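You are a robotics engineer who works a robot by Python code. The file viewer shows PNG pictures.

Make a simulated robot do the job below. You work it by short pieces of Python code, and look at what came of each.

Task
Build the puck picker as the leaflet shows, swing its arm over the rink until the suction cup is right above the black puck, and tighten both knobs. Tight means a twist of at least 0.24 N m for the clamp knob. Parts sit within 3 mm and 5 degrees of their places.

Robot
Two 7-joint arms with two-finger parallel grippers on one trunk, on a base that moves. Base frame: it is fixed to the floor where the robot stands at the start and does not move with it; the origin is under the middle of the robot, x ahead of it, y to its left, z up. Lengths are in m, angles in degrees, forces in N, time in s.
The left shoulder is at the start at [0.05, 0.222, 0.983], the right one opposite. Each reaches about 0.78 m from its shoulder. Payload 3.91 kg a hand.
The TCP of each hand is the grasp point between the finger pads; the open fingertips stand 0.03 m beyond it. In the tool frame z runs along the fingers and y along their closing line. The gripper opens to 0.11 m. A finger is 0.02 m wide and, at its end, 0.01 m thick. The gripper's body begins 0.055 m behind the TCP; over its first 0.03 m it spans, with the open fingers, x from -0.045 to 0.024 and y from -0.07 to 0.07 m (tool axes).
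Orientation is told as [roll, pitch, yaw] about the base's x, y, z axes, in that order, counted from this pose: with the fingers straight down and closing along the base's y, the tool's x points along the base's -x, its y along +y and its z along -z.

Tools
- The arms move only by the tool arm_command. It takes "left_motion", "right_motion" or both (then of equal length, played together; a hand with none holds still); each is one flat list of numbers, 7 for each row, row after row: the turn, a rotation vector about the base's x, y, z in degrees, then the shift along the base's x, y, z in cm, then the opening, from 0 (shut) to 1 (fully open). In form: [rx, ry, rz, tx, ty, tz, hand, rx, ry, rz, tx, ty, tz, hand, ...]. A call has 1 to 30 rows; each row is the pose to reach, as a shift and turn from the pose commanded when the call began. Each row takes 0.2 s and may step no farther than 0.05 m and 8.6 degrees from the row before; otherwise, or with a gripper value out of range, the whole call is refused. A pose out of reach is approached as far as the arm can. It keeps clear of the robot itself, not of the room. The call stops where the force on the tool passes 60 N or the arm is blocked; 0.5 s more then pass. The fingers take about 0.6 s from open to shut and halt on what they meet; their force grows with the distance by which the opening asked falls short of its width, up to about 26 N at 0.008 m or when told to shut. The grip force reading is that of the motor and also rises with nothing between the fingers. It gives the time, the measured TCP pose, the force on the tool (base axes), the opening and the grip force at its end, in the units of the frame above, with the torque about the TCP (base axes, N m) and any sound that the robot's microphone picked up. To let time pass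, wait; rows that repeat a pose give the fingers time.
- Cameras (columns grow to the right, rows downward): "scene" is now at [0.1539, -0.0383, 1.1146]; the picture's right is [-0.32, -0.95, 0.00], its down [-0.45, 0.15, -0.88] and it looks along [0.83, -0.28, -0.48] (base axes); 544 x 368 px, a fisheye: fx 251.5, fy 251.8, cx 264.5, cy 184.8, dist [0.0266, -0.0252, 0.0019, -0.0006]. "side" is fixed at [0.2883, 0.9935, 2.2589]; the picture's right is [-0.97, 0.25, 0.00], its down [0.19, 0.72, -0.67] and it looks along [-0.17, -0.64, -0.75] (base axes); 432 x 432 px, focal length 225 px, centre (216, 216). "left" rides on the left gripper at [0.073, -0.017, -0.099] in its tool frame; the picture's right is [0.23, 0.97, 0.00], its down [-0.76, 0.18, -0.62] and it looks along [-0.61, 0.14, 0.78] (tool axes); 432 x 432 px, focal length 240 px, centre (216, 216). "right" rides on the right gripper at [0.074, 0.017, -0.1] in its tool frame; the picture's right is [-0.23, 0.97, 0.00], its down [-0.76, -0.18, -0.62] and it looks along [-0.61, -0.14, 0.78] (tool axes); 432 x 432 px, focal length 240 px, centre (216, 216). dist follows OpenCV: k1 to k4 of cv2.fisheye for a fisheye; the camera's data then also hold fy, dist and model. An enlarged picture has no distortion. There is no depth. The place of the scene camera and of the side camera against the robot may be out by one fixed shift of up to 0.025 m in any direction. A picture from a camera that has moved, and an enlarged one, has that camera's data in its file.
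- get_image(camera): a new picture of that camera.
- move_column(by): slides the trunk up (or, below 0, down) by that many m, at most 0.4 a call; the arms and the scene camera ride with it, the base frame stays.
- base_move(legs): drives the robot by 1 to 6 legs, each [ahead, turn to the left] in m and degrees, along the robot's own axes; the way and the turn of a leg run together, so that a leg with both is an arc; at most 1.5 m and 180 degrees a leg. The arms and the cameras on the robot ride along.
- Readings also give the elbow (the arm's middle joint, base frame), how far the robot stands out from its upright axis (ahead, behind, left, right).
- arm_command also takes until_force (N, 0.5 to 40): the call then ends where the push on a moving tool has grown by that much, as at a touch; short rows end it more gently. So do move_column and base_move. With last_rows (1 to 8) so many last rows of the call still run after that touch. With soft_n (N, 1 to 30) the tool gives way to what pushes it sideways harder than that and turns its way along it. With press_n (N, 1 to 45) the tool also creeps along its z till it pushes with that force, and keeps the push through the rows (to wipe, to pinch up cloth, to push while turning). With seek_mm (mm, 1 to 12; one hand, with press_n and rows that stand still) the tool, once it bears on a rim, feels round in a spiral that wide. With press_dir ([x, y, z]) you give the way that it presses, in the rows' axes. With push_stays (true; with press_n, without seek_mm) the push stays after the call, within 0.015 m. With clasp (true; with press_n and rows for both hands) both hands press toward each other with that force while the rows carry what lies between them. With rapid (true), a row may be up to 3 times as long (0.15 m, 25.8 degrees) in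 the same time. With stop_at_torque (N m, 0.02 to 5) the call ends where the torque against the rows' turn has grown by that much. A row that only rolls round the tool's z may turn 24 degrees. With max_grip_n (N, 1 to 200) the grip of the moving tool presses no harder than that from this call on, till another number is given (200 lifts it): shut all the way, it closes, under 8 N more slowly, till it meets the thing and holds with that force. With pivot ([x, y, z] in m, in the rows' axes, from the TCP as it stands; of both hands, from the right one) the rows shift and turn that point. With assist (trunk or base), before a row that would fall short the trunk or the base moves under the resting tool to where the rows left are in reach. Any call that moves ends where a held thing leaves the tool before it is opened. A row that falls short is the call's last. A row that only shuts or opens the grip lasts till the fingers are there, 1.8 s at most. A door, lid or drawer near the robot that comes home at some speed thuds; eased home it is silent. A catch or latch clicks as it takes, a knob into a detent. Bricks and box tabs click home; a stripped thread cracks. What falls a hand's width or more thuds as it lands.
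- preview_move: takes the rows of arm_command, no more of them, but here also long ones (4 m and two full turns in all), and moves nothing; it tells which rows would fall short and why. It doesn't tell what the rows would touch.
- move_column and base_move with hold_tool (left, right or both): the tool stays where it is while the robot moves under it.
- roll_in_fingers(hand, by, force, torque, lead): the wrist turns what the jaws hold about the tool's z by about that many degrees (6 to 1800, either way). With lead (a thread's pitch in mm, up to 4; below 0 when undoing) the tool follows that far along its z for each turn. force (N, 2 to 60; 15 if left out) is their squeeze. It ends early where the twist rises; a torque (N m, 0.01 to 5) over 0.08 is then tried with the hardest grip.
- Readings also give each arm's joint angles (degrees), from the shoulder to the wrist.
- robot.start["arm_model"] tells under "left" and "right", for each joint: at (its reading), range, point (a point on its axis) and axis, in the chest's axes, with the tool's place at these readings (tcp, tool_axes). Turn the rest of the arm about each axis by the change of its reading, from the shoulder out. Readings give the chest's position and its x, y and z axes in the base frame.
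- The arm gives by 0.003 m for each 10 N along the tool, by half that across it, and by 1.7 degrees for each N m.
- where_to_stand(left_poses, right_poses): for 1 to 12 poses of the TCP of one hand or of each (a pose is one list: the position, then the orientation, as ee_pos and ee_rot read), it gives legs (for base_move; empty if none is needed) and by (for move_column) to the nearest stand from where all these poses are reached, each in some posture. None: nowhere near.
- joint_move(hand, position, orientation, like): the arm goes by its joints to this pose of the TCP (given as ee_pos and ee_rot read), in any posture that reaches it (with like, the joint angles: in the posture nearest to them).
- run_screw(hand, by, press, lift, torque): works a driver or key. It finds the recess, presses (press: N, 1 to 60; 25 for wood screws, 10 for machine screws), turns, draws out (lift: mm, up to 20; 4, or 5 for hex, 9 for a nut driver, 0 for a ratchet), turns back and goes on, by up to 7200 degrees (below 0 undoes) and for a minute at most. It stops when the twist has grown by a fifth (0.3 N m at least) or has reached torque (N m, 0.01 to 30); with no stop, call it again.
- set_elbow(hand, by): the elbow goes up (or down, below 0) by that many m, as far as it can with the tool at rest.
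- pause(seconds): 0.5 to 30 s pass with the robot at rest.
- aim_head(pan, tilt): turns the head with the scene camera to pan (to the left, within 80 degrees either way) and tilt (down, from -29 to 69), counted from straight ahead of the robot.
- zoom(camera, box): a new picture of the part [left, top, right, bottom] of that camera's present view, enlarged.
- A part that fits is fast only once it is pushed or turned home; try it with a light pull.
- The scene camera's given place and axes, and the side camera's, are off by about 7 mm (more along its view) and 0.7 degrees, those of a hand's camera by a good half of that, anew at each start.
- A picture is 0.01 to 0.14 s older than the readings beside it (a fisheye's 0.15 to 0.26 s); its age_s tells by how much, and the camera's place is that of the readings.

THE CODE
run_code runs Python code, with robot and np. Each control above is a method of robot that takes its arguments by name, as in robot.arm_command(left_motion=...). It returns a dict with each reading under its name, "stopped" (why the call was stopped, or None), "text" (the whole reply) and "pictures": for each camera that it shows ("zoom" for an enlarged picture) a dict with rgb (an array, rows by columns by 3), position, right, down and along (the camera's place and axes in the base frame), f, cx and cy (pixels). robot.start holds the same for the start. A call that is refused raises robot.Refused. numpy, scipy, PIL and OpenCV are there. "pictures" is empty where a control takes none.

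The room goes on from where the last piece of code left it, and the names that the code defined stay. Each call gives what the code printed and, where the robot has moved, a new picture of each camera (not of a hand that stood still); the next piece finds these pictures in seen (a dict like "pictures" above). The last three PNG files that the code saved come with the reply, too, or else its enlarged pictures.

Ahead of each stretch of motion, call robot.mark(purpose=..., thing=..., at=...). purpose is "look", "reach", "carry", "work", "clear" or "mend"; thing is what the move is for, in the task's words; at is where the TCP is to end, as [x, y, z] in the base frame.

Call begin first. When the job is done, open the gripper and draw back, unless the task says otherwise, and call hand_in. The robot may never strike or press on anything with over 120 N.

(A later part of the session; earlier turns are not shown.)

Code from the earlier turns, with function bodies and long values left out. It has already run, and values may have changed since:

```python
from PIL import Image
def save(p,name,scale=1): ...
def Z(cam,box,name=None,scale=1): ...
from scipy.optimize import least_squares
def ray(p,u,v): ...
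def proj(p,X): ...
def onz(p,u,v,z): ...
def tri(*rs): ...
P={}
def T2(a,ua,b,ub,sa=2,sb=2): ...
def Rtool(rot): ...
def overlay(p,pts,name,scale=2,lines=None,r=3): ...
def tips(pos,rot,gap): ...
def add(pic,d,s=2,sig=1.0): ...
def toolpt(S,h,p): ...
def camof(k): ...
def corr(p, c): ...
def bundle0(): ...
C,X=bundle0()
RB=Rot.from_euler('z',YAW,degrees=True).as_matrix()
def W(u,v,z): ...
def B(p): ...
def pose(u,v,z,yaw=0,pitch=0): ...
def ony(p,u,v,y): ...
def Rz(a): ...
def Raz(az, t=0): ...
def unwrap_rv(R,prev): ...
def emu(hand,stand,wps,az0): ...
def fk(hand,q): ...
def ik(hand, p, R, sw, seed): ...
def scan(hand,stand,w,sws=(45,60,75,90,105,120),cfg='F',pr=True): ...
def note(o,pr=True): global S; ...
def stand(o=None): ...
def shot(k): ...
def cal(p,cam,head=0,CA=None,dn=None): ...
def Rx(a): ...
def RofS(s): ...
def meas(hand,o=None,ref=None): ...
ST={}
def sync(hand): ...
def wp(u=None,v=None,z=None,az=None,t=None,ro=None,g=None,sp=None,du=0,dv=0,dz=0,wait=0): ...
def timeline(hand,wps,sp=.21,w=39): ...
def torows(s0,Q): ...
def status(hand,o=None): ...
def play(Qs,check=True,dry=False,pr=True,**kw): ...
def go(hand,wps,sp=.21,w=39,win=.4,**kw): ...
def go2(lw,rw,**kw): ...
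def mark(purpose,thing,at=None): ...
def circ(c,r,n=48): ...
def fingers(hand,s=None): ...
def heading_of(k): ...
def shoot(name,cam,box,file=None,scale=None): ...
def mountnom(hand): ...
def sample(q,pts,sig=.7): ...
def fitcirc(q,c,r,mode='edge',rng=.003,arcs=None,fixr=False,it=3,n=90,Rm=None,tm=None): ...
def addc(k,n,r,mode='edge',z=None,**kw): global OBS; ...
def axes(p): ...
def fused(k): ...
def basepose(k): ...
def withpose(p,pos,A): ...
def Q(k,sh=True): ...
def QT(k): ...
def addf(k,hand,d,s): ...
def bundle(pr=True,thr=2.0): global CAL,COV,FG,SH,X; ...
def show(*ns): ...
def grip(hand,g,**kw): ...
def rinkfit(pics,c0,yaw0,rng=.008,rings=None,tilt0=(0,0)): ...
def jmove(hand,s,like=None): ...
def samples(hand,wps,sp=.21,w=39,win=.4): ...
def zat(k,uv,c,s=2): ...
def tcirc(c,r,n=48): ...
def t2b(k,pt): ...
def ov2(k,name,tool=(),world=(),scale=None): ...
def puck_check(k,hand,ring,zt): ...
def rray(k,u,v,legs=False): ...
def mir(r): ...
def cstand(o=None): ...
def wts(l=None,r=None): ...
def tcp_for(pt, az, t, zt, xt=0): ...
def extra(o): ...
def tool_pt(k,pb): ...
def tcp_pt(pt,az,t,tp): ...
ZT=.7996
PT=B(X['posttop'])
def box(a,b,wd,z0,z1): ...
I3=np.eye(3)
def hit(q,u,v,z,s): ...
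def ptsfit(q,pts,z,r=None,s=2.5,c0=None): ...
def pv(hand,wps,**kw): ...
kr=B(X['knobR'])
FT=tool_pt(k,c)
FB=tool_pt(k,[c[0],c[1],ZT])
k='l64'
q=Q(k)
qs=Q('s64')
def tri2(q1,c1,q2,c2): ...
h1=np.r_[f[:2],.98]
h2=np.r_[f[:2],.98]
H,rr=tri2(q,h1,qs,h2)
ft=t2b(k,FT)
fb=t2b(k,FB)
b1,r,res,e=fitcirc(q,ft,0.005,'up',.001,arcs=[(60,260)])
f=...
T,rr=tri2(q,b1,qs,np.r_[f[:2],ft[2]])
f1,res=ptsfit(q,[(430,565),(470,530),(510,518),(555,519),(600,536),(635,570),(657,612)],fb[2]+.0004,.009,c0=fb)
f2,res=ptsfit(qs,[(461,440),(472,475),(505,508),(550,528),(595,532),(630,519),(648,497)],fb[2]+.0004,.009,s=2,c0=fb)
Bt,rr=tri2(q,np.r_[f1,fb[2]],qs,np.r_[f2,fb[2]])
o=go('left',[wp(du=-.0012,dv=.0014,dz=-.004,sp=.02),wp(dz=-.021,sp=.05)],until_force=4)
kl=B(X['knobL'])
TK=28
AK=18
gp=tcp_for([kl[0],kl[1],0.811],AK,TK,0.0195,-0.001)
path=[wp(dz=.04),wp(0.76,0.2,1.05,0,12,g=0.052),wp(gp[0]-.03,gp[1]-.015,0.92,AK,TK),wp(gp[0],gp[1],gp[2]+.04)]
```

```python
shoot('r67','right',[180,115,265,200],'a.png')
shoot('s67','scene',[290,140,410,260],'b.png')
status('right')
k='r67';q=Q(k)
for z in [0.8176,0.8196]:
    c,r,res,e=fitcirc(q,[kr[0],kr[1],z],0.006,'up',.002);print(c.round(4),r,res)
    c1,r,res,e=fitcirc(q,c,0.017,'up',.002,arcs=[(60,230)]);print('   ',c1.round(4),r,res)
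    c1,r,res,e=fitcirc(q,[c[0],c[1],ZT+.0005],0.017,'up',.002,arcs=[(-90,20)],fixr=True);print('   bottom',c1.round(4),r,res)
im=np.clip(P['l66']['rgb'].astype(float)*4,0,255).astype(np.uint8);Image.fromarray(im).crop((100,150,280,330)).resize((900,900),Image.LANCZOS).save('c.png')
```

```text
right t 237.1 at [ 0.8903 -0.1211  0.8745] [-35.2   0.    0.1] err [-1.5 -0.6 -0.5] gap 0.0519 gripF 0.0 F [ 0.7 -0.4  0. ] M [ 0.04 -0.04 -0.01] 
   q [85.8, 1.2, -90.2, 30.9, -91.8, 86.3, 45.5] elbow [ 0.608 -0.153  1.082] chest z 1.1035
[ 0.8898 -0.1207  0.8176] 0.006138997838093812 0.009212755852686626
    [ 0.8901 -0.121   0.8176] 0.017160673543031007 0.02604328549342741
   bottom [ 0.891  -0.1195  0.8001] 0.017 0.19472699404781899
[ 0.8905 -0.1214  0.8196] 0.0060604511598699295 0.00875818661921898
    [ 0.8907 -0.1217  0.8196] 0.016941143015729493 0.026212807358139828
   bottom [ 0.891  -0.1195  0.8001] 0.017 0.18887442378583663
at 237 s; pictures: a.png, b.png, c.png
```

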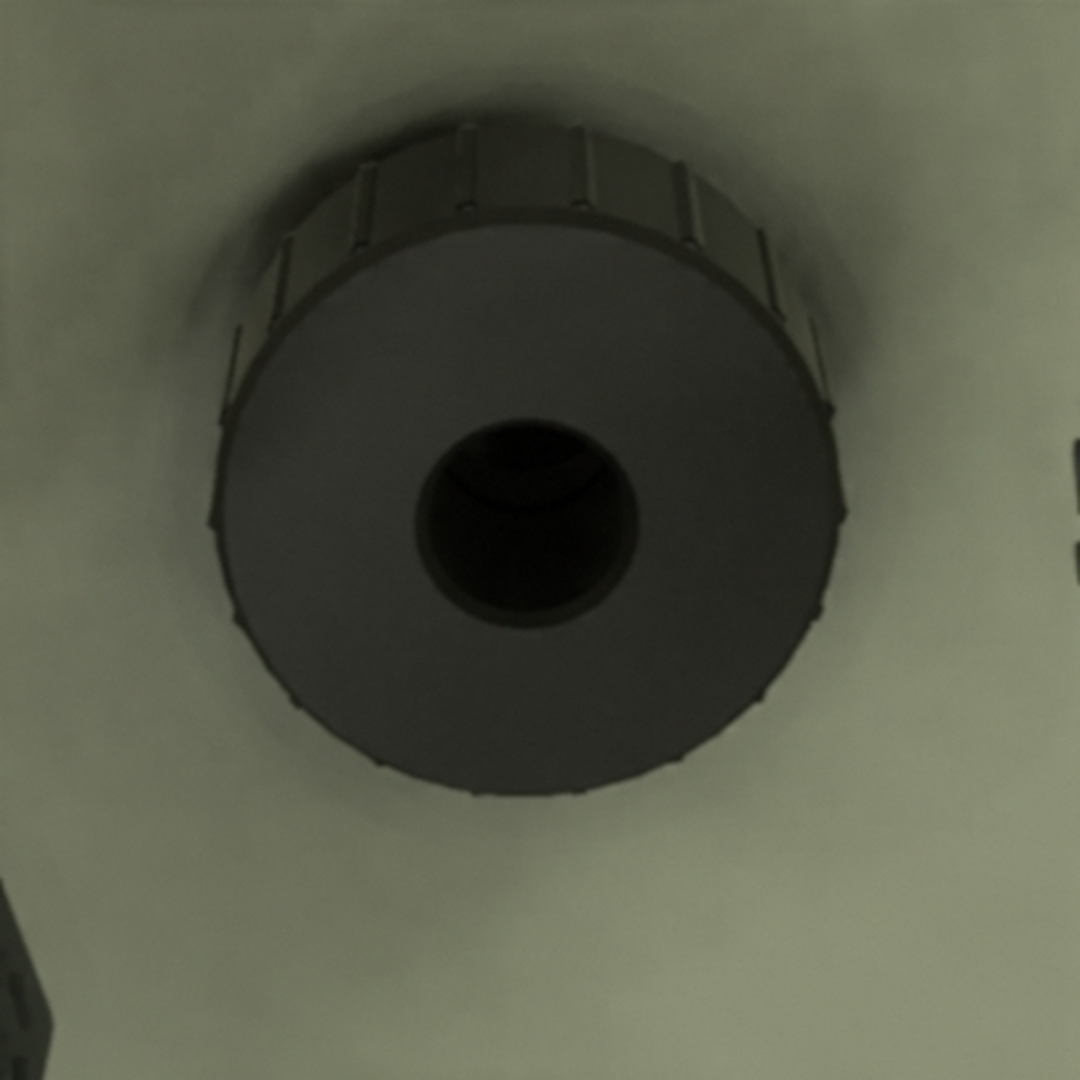

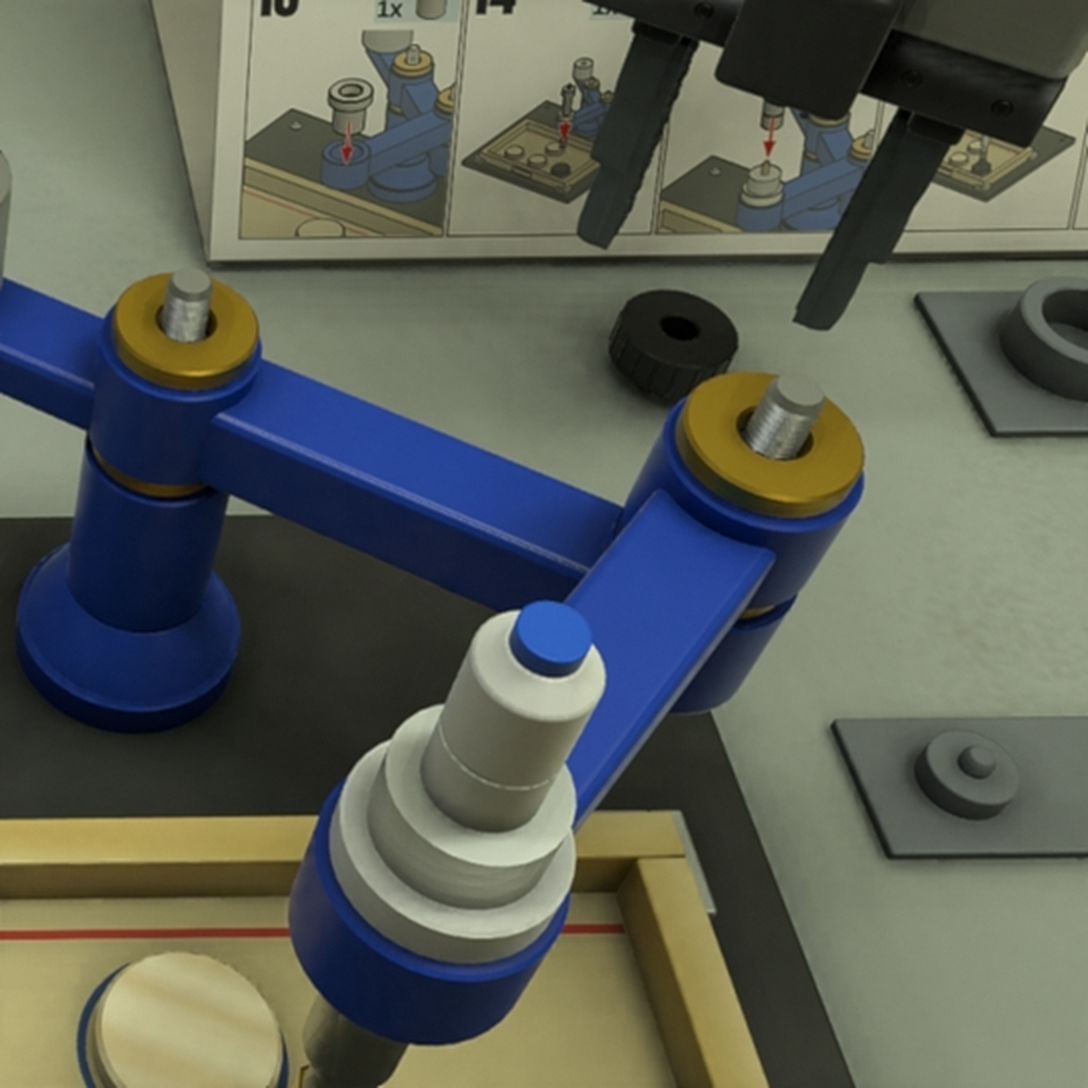

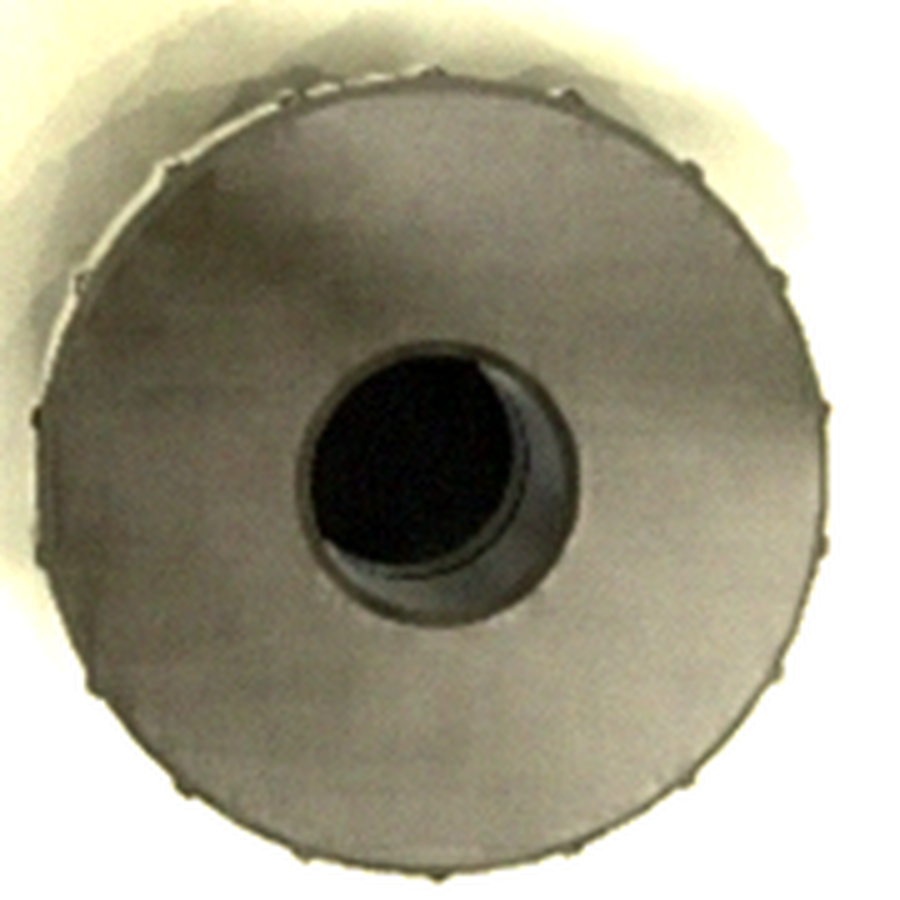

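```python
err=B(fused('r67')[0])-ST['right'][:3];print(err.round(4))
qs=Q('s67')
print('stud',hit(qs,799,389,0.9776,2),'post',hit(qs,191,282,PT[2],2))
mark('reach','knob',[0.8907,-0.1215,0.834])
go('right',[wp(0.8907-err[0]*.7,-0.1215-err[1]*.7,0.8348,sp=.08)])
grip('right',0)
shoot('r68','right',[180,140,265,225],'a.png')
k='r68';q=Q(k)
c,r,res,e=fitcirc(q,[0.8907,-0.1215,0.8196],0.006,'up',.002);print(c.round(4),r,res)
KT=tool_pt(k,c);KB=tool_pt(k,[c[0],c[1],ZT]);print(KT.round(4),KB.round(4))
```

```text
[-0.0011 -0.0011 -0.0009]
stud [ 0.7195 -0.0364  0.9776] post [0.7831 0.0598 0.9454]
right t 238.3 at [ 0.8919 -0.1203  0.8338] [-35.1   0.    0.1] err [ 0.4  0.4 -1. ] gap 0.0519 gripF 0.1 F [ 0.1 -0.1 -0.4] M [-0.01 -0.04 -0.01] 
   q [82.0, -0.8, -91.1, 26.7, -92.6, 82.5, 43.5] elbow [ 0.609 -0.142  1.064] chest z 1.1035
right t 239.3 at [ 0.8918 -0.1207  0.8335] [-35.2   0.    0.1] err [ 0.3 -0.  -1.3] gap 0.0324 gripF 26.3 F [-0.8  0.8  0.4] M [-0.02 -0.02  0.  ] 
   q [82.0, -0.7, -91.1, 26.8, -92.7, 82.4, 43.5] elbow [ 0.609 -0.142  1.064] chest z 1.1035
[ 0.8921 -0.1209  0.8196] 0.006048316256599446 0.01906570849579325
[ 0.0007 -0.      0.0142] [ 0.0007 -0.      0.0342]
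at 239 s; pictures: scene, right, side, a.png
```

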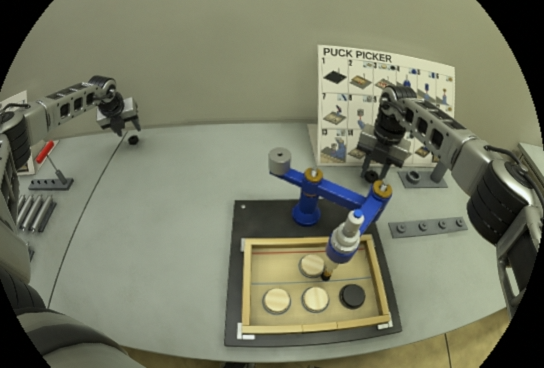

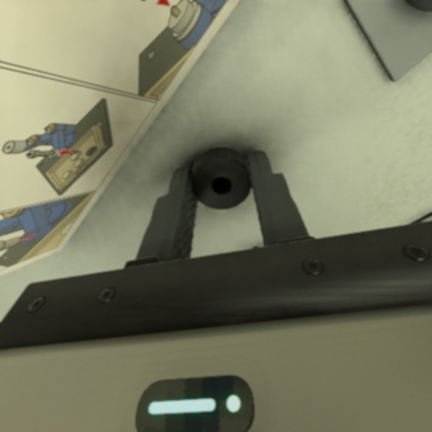

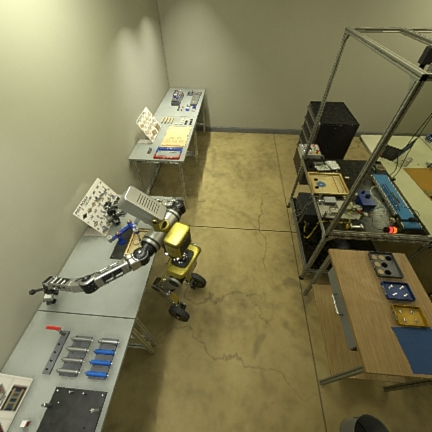

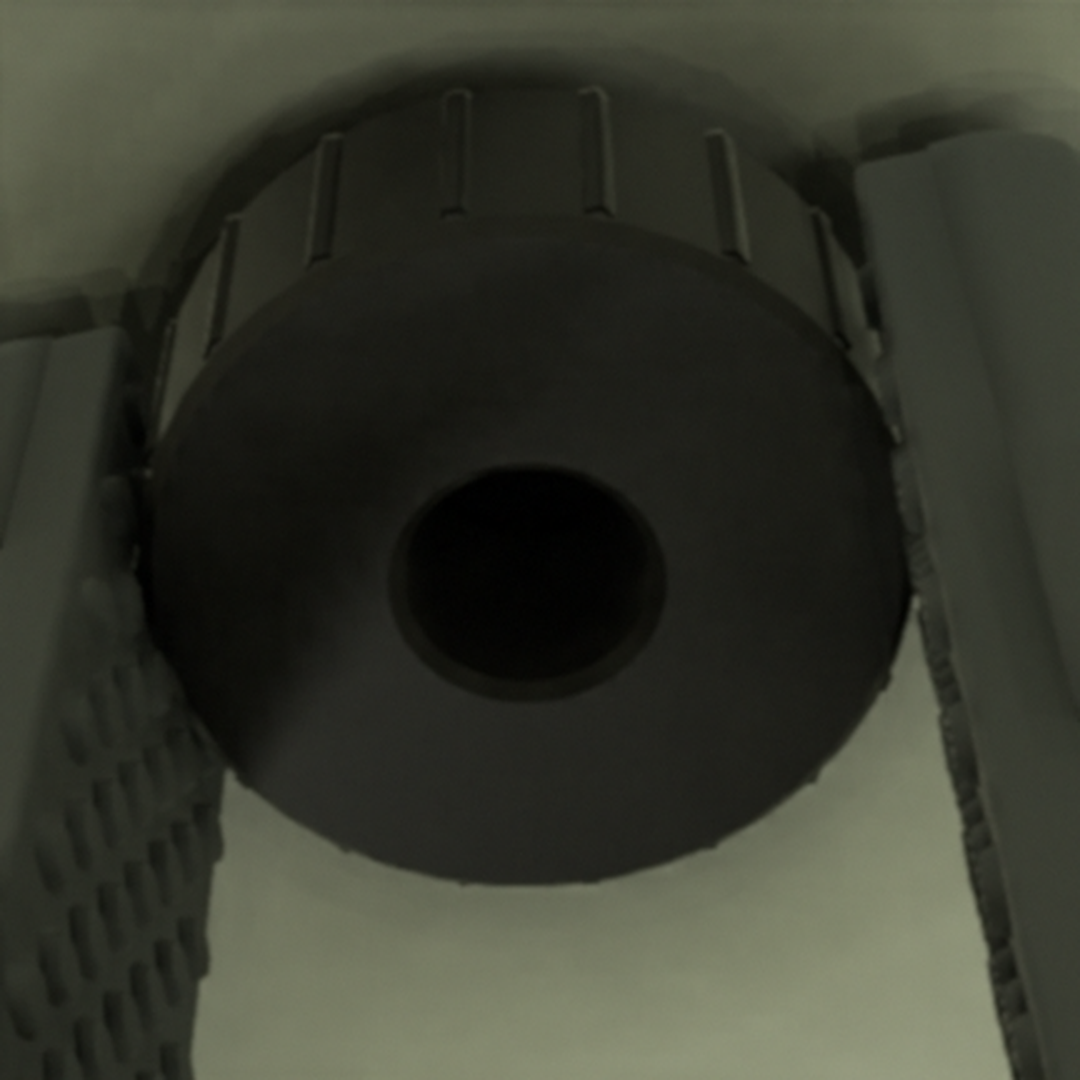

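```python
EL=np.array([0.7192,-0.0362,0.9776])
hov=tcp_pt(EL+[0,-.001,.008],90,0,KB);print(hov)
path=[wp(dz=.04),wp(0.81,-0.11,1.0,10),wp(hov[0]+.005,hov[1]-.008,1.035,80),wp(*hov,90)]
go('right',path,dry=True)
mark('carry','knob',hov-[0,0,.009])
go('right',path)
shoot('r69','right',[170,110,280,220],'a.png')
shoot('s69','scene',[345,140,425,220],'b.png')
```

```text
[ 0.7192 -0.0379  1.0198]
19 rows every row is in reach
right t 243.6 at [ 0.718  -0.0377  1.0199] [89.9 -0.3  0.3] err [-1.2  0.2  0.1] gap 0.0324 gripF 25.7 F [ 0.1  0.3 -0.7] M [ 0.   -0.01  0.01] 
   q [99.1, 24.9, -82.2, 98.7, -79.9, 100.5, -34.0] elbow [ 0.544 -0.258  1.155] chest z 1.1073
at 244 s; pictures: scene, right, side, a.png, b.png
```

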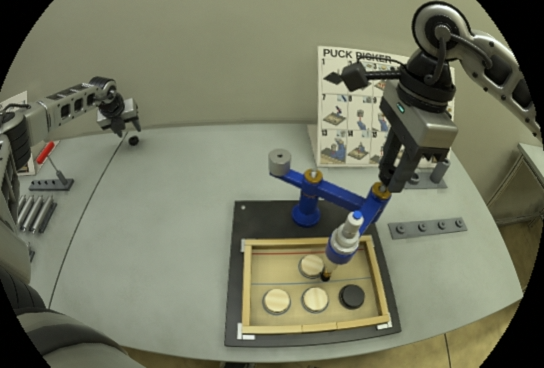

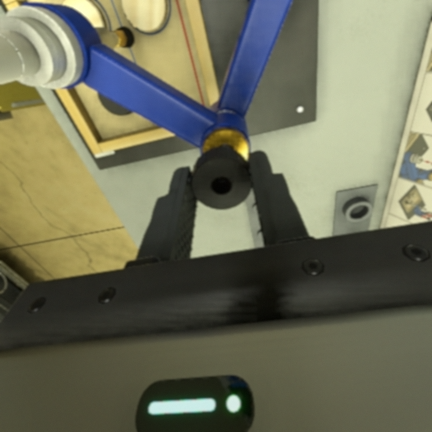

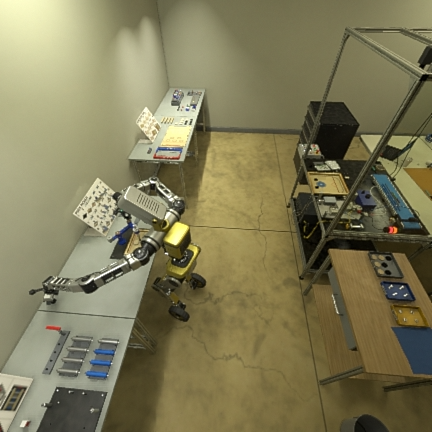

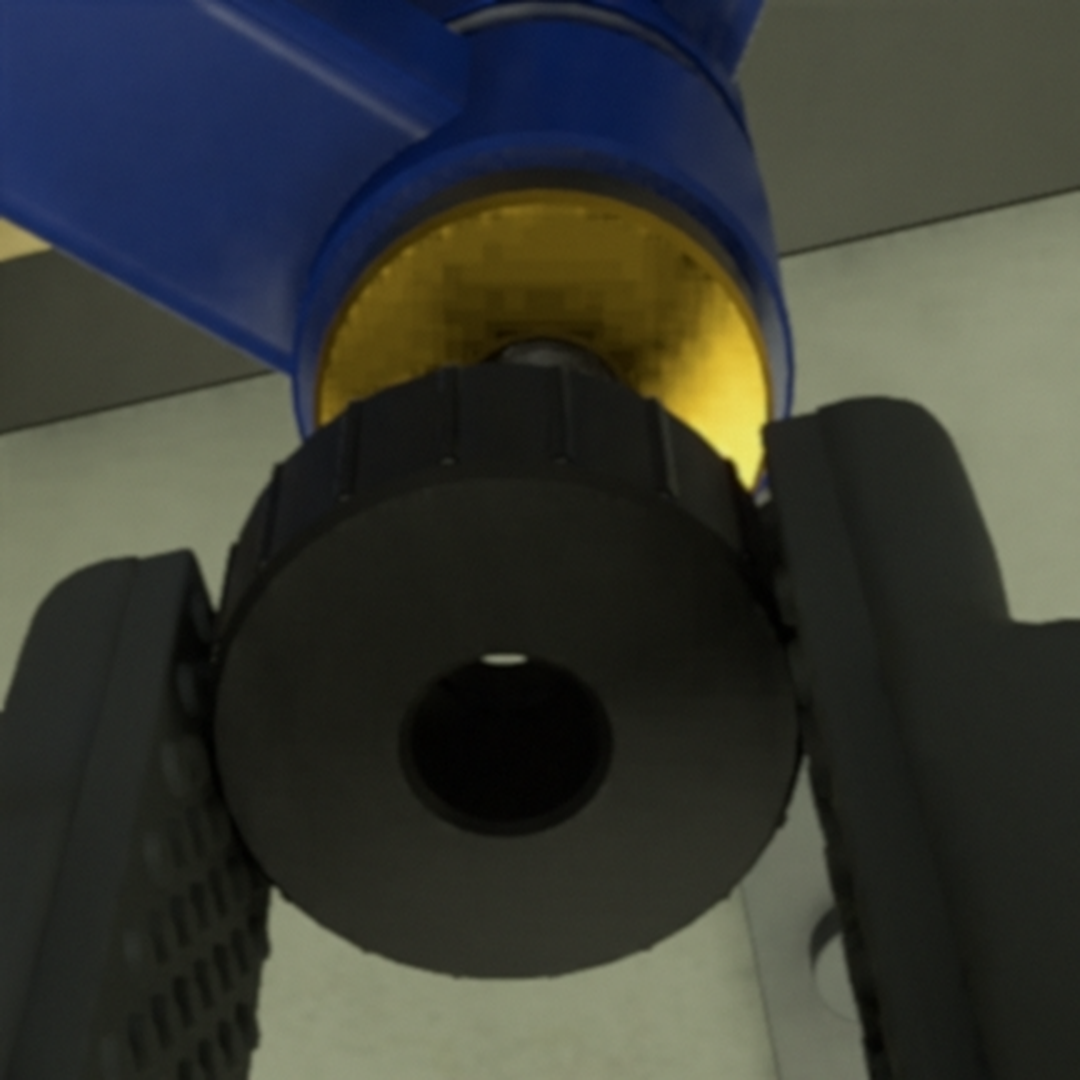

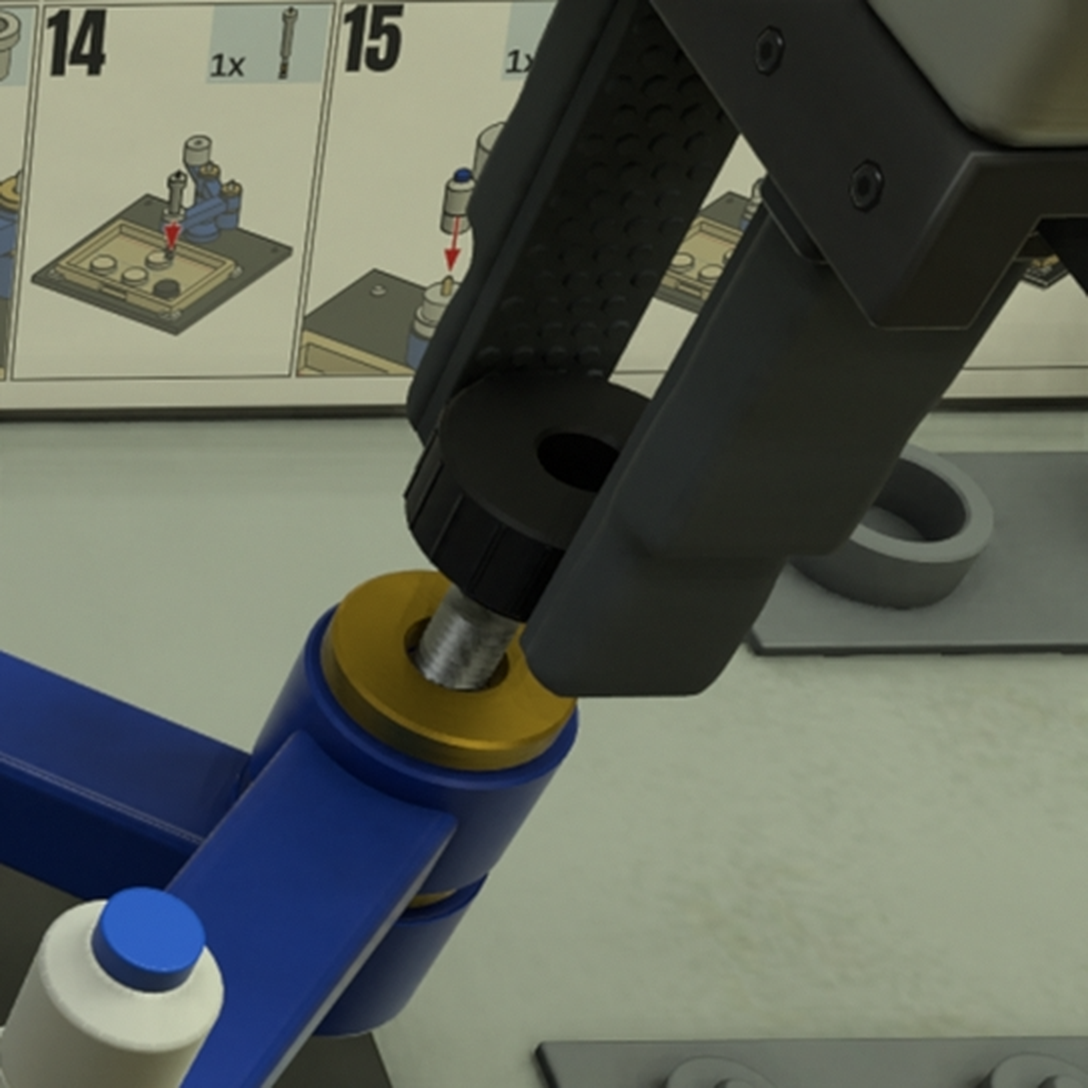

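```python
k='r69';q=Q(k);qs=Q('s69')
kt=t2b(k,KT);kb=t2b(k,KB)
c1,r,res,e=fitcirc(q,kt,0.006,'up',.001);print('hand knob',c1.round(4),r,res)
c2,r,res,e=fitcirc(qs,hit(qs,588,462,kt[2],2),0.006,'up',.0012,arcs=[(-20,180)],fixr=True);print('scene knob',c2.round(4),r,res)
K,rr=tri2(q,c1,qs,c2);print('knob top',K.round(4),rr)
f,res=ptsfit(q,[(315,420),(330,325),(385,245),(460,200),(545,188),(640,208),(720,265),(765,345),(773,420)],0.9649,c0=EL);print('hand washer',f,res);w1=np.r_[f[:2],.9649]
w2,r,res,e=fitcirc(qs,hit(qs,455,658,0.9656,2),0.0068,'up',.001,arcs=[(70,250)],fixr=True);print('scene washer bore',w2.round(4),r,res)
f,res=ptsfit(qs,[(326,640),(345,597),(390,574),(430,571),(350,695),(400,735),(460,752),(520,748),(560,722)],0.9649,s=2,c0=EL);print('scene washer',f,res);w2=np.r_[f[:2],.9649]
Wc,rr=tri2(q,w1,qs,w2);print('washer',Wc.round(4),rr)
f,res=ptsfit(q,[(303,437),(293,370),(305,280),(360,200),(450,145),(550,132),(660,158),(745,230),(788,330),(792,400)],0.9589,c0=EL);print('hand boss',f,res)
print('stud in scene',ptsfit(qs,[(418,655),(428,676),(450,688),(475,688),(492,675)],0.963,.005,s=2,c0=EL), hit(qs,(449+518)/2,(590+622)/2,0.9756,2))
```

```text
hand knob [ 0.718  -0.0376  1.0055] 0.0060136697846824285 0.04134298963515484
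scene knob [ 0.7165 -0.0372  1.0055] 0.006 0.15039330955408328
knob top [ 0.7178 -0.0383  1.0042] [0.0001, 0.0001]
hand washer [ 0.7209 -0.0366  0.0159] 0.164
scene washer bore [ 0.7197 -0.0363  0.9656] 0.0068 0.041318559054106654
scene washer [ 0.7192 -0.0352  0.0162] 0.713
washer [ 0.7208 -0.0369  0.963 ] [0.0004, 0.0004]
hand boss [ 0.7208 -0.0367  0.0178] 0.284
stud in scene (array([ 0.7205, -0.0373]), np.float64(0.273)) [ 0.7193 -0.0362  0.9756]
at 244 s; pictures: none, as the robot has not moved
```

```python
mark('carry','knob',[0.7208,-0.0367,1.01])
o=go('right',[wp(du=.0028,dv=.001,dz=-.003,sp=.02),wp(dz=-.012,sp=.015)],until_force=3)
print(o['stopped'])
shoot('r70','right',[170,110,280,220],'a.png')
shoot('s70','scene',[345,140,425,220],'b.png')
print(t2b('r70',KB))
```

```text
>> stopped in row 7 (right hand): the force on the tool changed by as much as was asked; the commanded pose now lies on the row's line, as far along as the tool got []
right t 245.5 at [ 0.7212 -0.0378  1.0091] [89.8 -0.3  0.3] err [0. 0. 0.] gap 0.0324 gripF 25.6 F [-0.3 -0.  -0.1] M [ 0.01 -0.03  0.03] 
   q [98.1, 24.7, -82.9, 98.3, -81.0, 99.6, -34.4] elbow [ 0.545 -0.262  1.148] chest z 1.1073
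stopped in row 7 (right hand): the force on the tool changed by as much as was asked; the commanded pose now lies on the row's line, as far along as the tool got
[ 0.7211 -0.0373  0.9751]
at 246 s; pictures: scene, right, side, a.png, b.png
```

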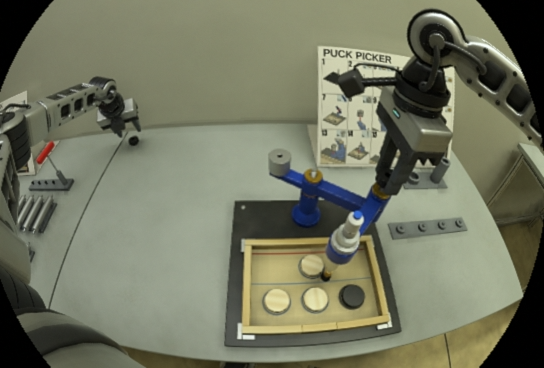

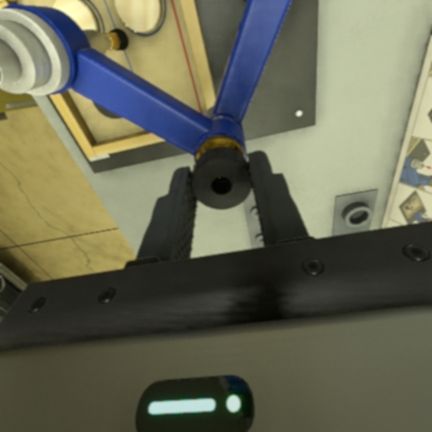

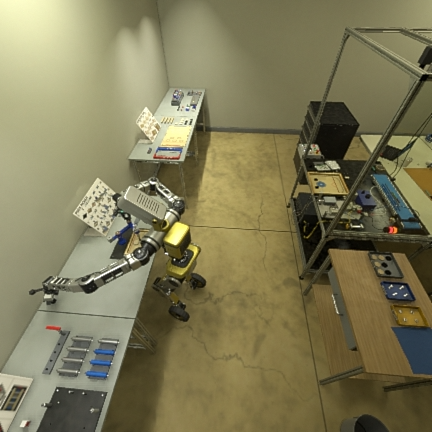

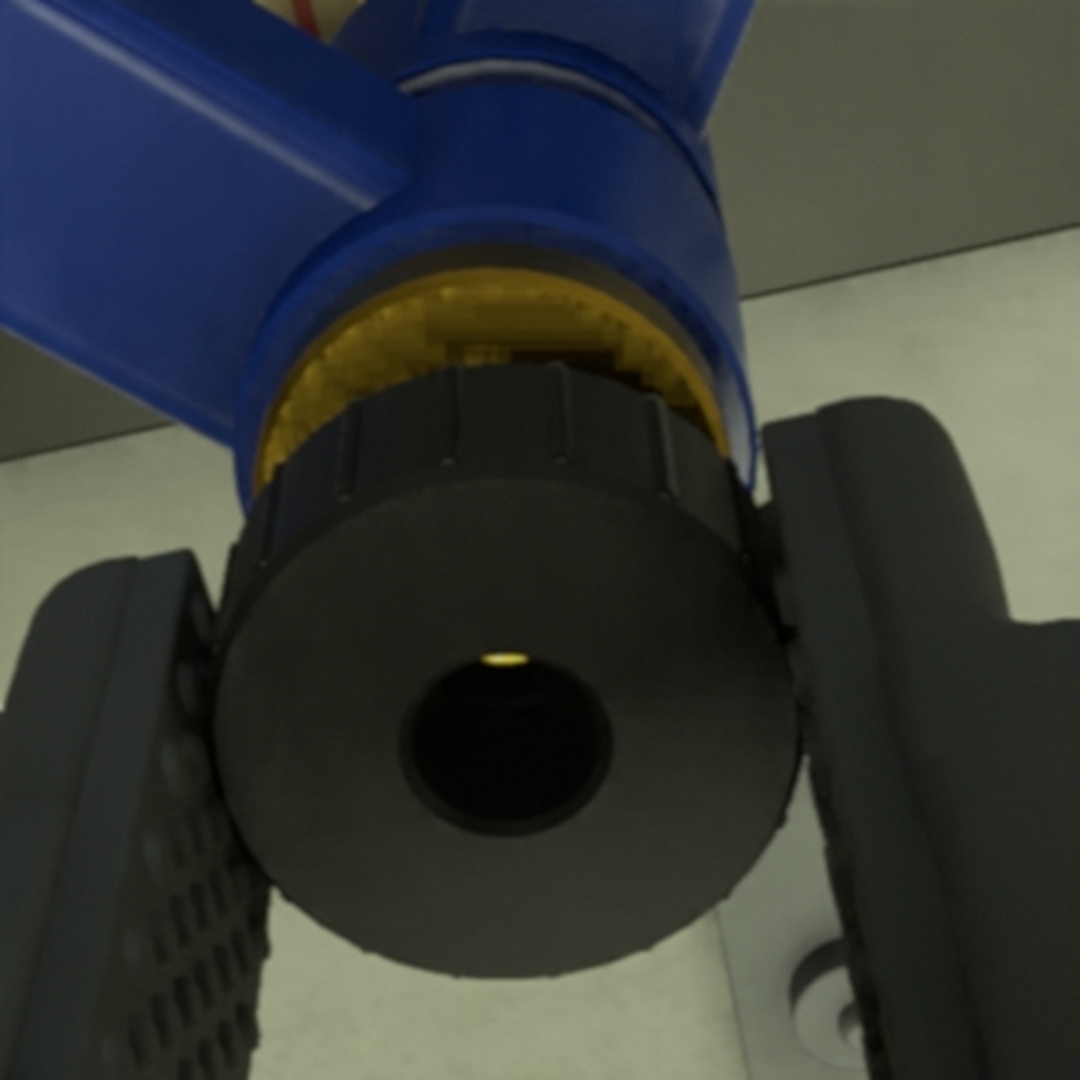

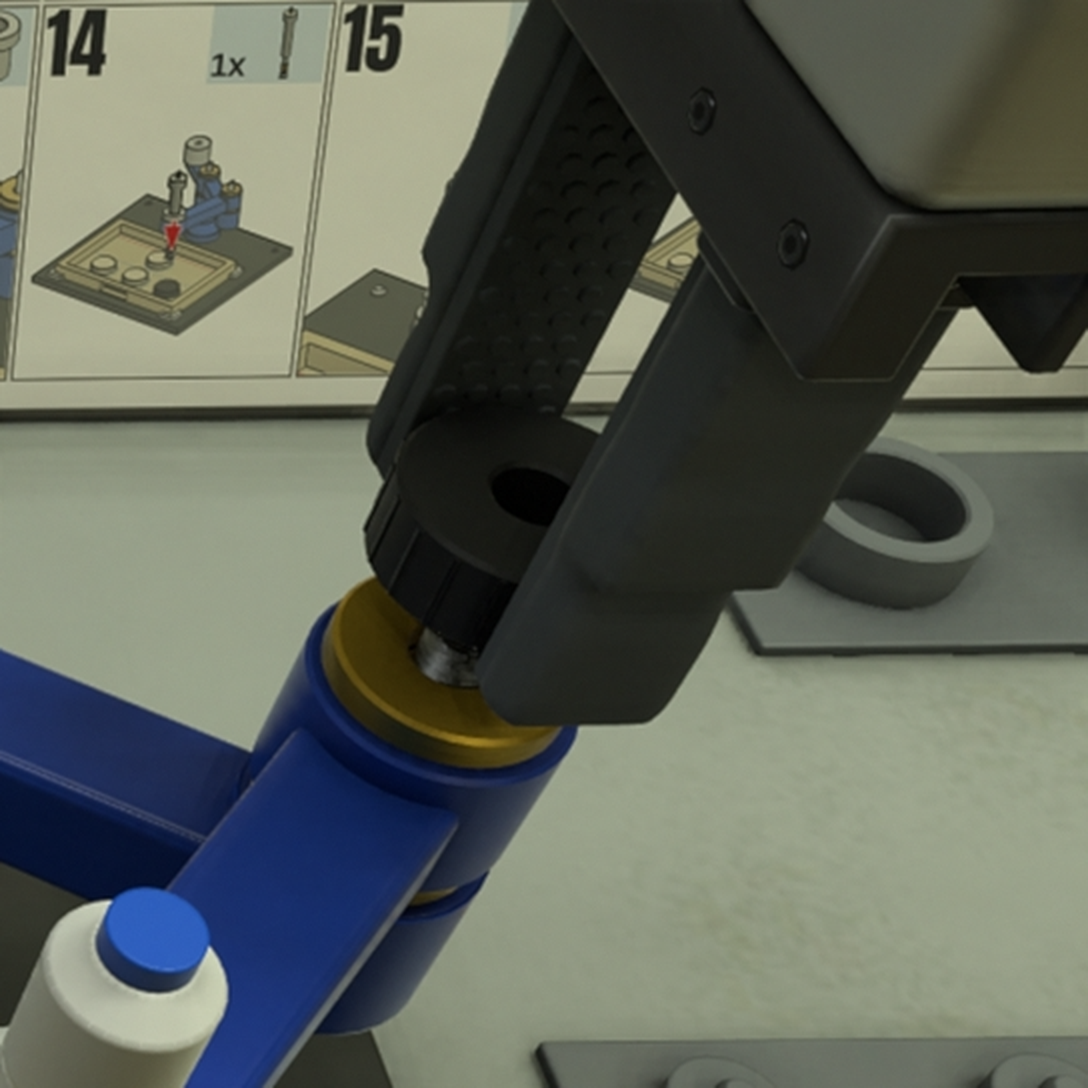

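```python
def roll(hand,deg,step=20,lead=0,g=None,hold=0,**kw):
    R=RB@RofS(ST[hand]);z=R[:,2];n=int(np.ceil(abs(deg)/step));rows=[]
    gg=ST[hand][6] if g is None else g
    for i in list(range(1,n+1))+[n]*hold:
        a=deg*i/n
        rows+=list(z*a)+list(z*lead*a/360*100)+[min(1,gg/.11)]
    rows=[round(float(x),4) for x in rows]
    o=note(robot.arm_command(**{hand+'_motion':rows},**kw))
    ST[hand][3]-=deg;ST[hand][6]=gg
    if o['stopped']: ST[hand][3]+=deg/2
    sync(hand);extra(o);status(hand);return o
mark('work','knob',[0.7208,-0.0367,1.008])
o=roll('right',190,step=19,press_n=3,stop_at_torque=0.2)
print(o['text'][:1500])
shoot('r71','right',[170,110,280,220],'a.png')
shoot('s71','scene',[345,140,425,220],'b.png')
print(t2b('r71',KB))
```

```text
right t 247.9 at [ 0.722  -0.0372  1.0043] [-100.2    0.6   -0.4] err [0. 0. 0.] gap 0.0324 gripF 25.0 F [-0.6 -0.   1.7] M [ 0.   -0.19  0.03] 
   q [104.7, 24.7, -91.9, 98.3, -76.1, 93.0, 154.5] elbow [ 0.541 -0.257  1.179] chest z 1.1073
time_s: 247.9
left_ee_pos: [1.1814, 0.1741, 0.87]
left_ee_rot: [0.3, 27.9, 179.6]
left_force: [0.7, -0.3, 0.3]
left_moment: [0.05, 0.01, -0.01]
left_finger_gap: 0.0517
left_finger_force: 0.1
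left_joint angles: [93.6, 62.5, -113.9, 53.5, -91.4, 50.1, 33.8]
left_elbow: [0.8335, 0.2853, 1.1083]
right_ee_pos: [0.6706, -0.2702, 1.0043]
right_ee_rot: [0.4, 0.6, 60.8]
right_force: [-0.6, 0.2, 1.7]
right_moment: [-0.06, -0.18, 0.03]
right_finger_gap: 0.0324
right_finger_force: 25.0
right_joint angles: [104.7, 24.7, -91.9, 98.3, -76.1, 93.0, 154.5]
right_elbow: [0.4275, -0.4191, 1.179]
right joints allow a turn about the tool's z of: [20.0, -320.0]
trunk travel left (down, up): [-0.35, 0.132]
robot x, y, heading: [0.381, 0.0377, -38.4]
stands out: [0.584, 0.293, 0.65, 0.385]
chest position: [0.3786, 0.0367, 1.1073]
chest axes: [[0.7846, -0.62, 0.0001], [0.62, 0.7846, -0.0001], [0.0, 0.0001, 1.0]]
head pan, tilt: [18.9, 47.0]
stops so far: 1
[ 0.7218 -0.0385  0.9705]
at 248 s; pictures: scene, right, side, a.png, b.png
```

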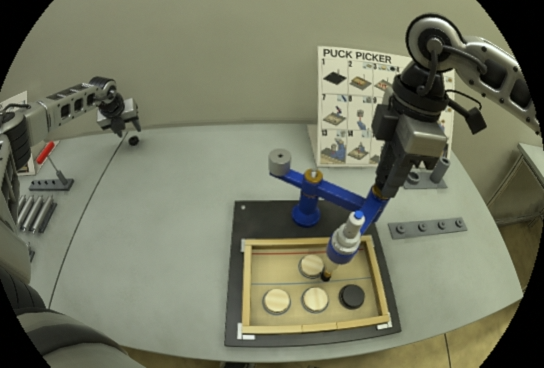

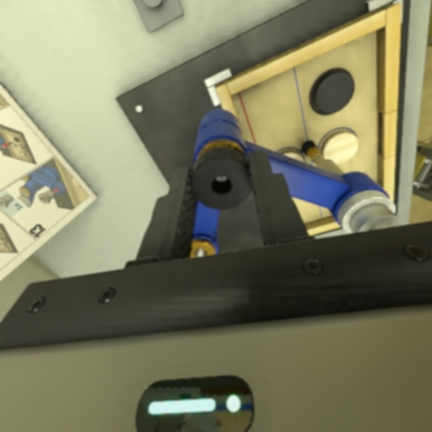

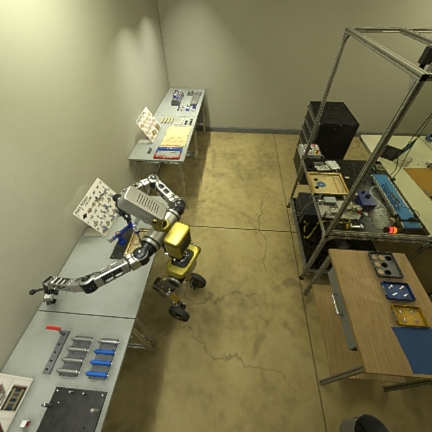

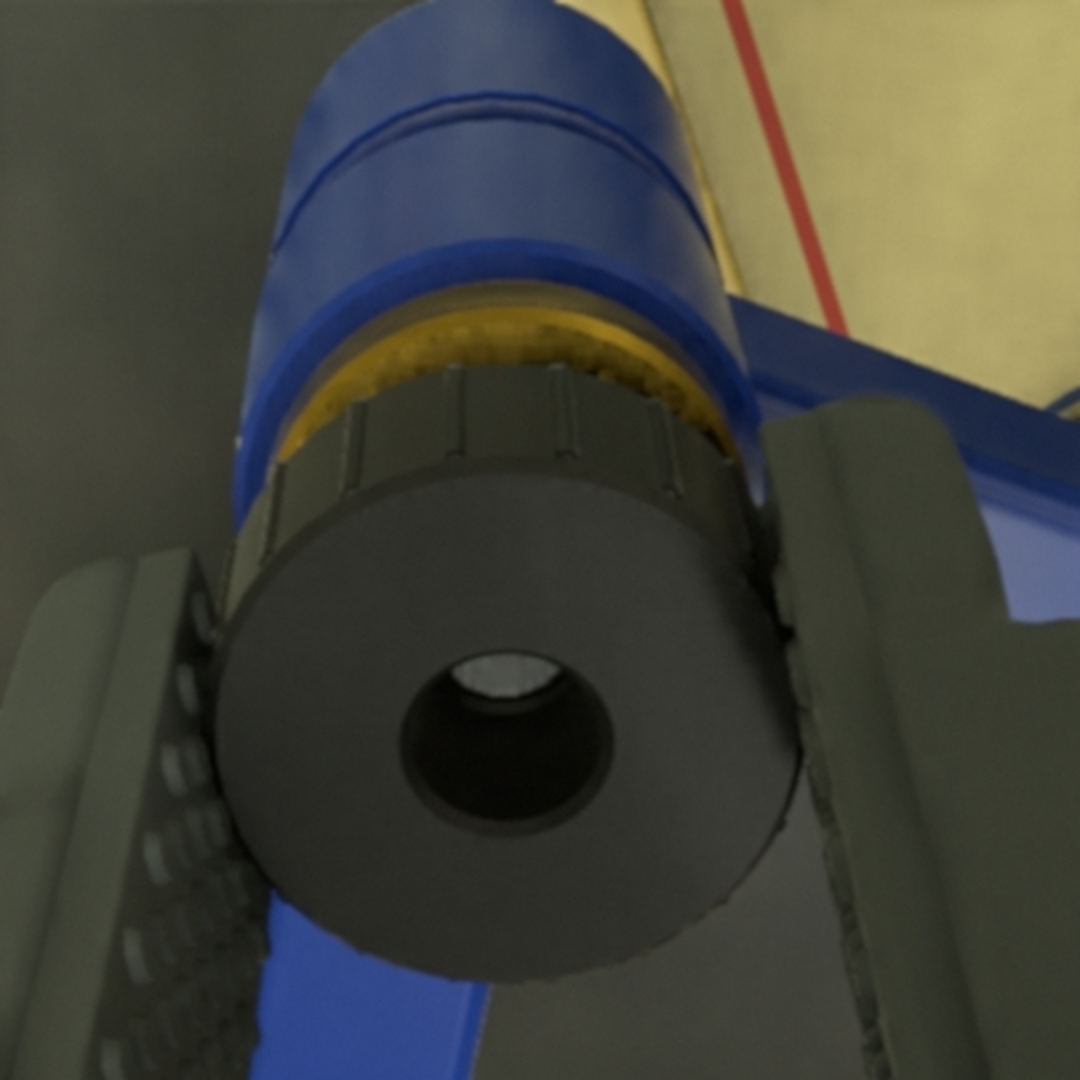

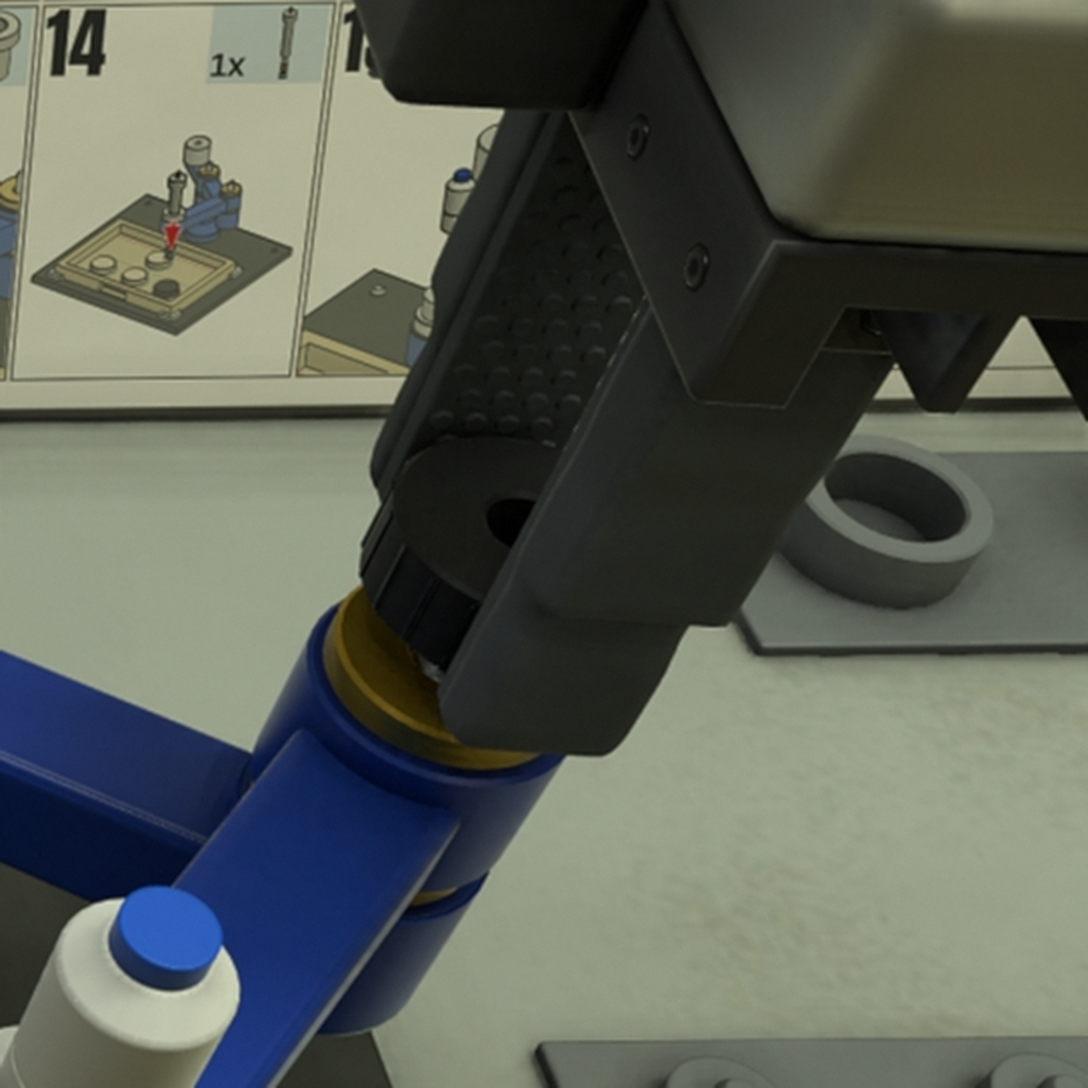

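```python
def gapfit(k,pts,r,ax=None,s=2.5):
    q=QT(k)
    def f(x):
        E=np.array([onz(q,a/s,b/s,x[0]) for a,b in pts]);return (np.linalg.norm(E[:,:2]-[ax[0],x[1]],axis=1)-r)*1e3
    o=least_squares(f,[.04,0],x_scale=1e-3);return o.x.round(5),np.abs(o.fun).max().round(2)
q=QT('r71')
c,r,res,e=fitcirc(q,KT,0.006,'up',.001,Rm=I3);print(c.round(5),r,res)
print('washer top edge',gapfit('r71',[(280,455),(320,385),(390,332),(460,310),(520,306),(600,322),(670,365),(715,418)],.016,c))
print('boss edge',gapfit('r71',[(250,440),(290,350),(370,275),(440,248),(510,240),(600,255),(690,310),(740,380)],.018,c))
print('stud top',gapfit('r71',[(452,673),(470,690),(505,698),(540,690),(560,670)],.004,c))
q=QT('r70');c0,r,res,e=fitcirc(q,KT,0.006,'up',.001,Rm=I3)
print('before: washer',gapfit('r70',[(255,490),(270,415),(330,330),(410,282),(500,268),(600,290),(680,355),(728,450)],.016,c0))
```

```text
[0.0008 0.0001 0.0142] 0.006073123203782544 0.07871144871017706
washer top edge (array([0.0378, 0.0002]), np.float64(0.43))
boss edge (array([0.043 , 0.0003]), np.float64(0.64))
stud top (array([0.0262, 0.0001]), np.float64(0.08))
before: washer (array([ 0.0453, -0.0007]), np.float64(0.21))
at 248 s; pictures: none, as the robot has not moved
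```

```python
mark('work','knob',[0.7215,-0.037,1.002])
o=note(robot.roll_in_fingers(hand='right',by=540,force=12,lead=1.5))
print(o['text'][:600]);print([ (k,o[k]) for k in o if k not in ('text','pictures') and not k.startswith('left')])
ST['right'][3]=0;ST['right'][6]=o['right_finger_gap'];sync('right');status('right')
shoot('r72','right',[170,110,280,220],'a.png')
shoot('s72','scene',[345,140,425,220],'b.png')
```

```text
time_s: 283.6
left_ee_pos: [1.1814, 0.1741, 0.87]
left_ee_rot: [0.3, 27.9, 179.6]
left_force: [-0.4, 1.2, 0.3]
left_mean force: [0.17, 0.43, -0.11]
left_moment: [0.0, 0.02, 0.0]
left_finger_gap: 0.0517
left_finger_force: 0.0
left_joint angles: [94.3, 62.7, -113.9, 53.8, -91.6, 50.7, 33.8]
left_elbow: [0.835, 0.287, 1.1068]
right_ee_pos: [0.669, -0.2696, 1.0032]
right_ee_rot: [0.0, 0.5, 60.5]
right_force: [0.3, 0.6, 0.1]
right_mean force: [-0.05, -0.07, -0.04]
right_moment: [0.0, 0.02, 0.0]
right_finger_gap: 0.0505
right_finger_force: 0.0
right_joint angles: [96.7, 24.4, -81.3, 98.7, -82.3, 100
[('stopped', None), ('time_s', 283.6), ('right_ee_pos', [0.669, -0.2696, 1.0032]), ('right_ee_rot', [0.0, 0.5, 60.5]), ('right_force', [0.3, 0.6, 0.1]), ('right_mean force', [-0.05, -0.07, -0.04]), ('right_moment', [0.0, 0.02, 0.0]), ('right_finger_gap', 0.0505), ('right_finger_force', 0.0), ('right_joint angles', [96.7, 24.4, -81.3, 98.7, -82.3, 100.8, 156.6]), ('right_elbow', [0.4338, -0.4221, 1.1387]), ('trunk travel left (down, up)', [-0.35, 0.132]), ('robot x, y, heading', [0.381, 0.0377, -38.4]), ('stands out', [0.584, 0.293, 0.65, 0.387]), ('chest position', [0.3788, 0.0359, 1.1028]), ('chest axes', [[0.7846, -0.62, 0.0], [0.62, 0.7846, 0.0], [0.0, 0.0, 1.0]]), ('head pan, tilt', [18.9, 47.0]), ('stops so far', 1), ('fingers rolled', 540.0), ('strokes',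 4)]
right t 283.6 at [ 0.7203 -0.0371  1.0032] [-100.5    0.5    0. ] err [0. 0. 0.] gap 0.0505 gripF 0.0 F [0.1 0.7 0.1] M [-0.01  0.02  0.  ] 
   q [96.7, 24.4, -81.3, 98.7, -82.3, 100.8, 156.6] elbow [ 0.548 -0.258  1.139] chest z 1.1028
at 284 s; pictures: scene, right, side, a.png, b.png
```

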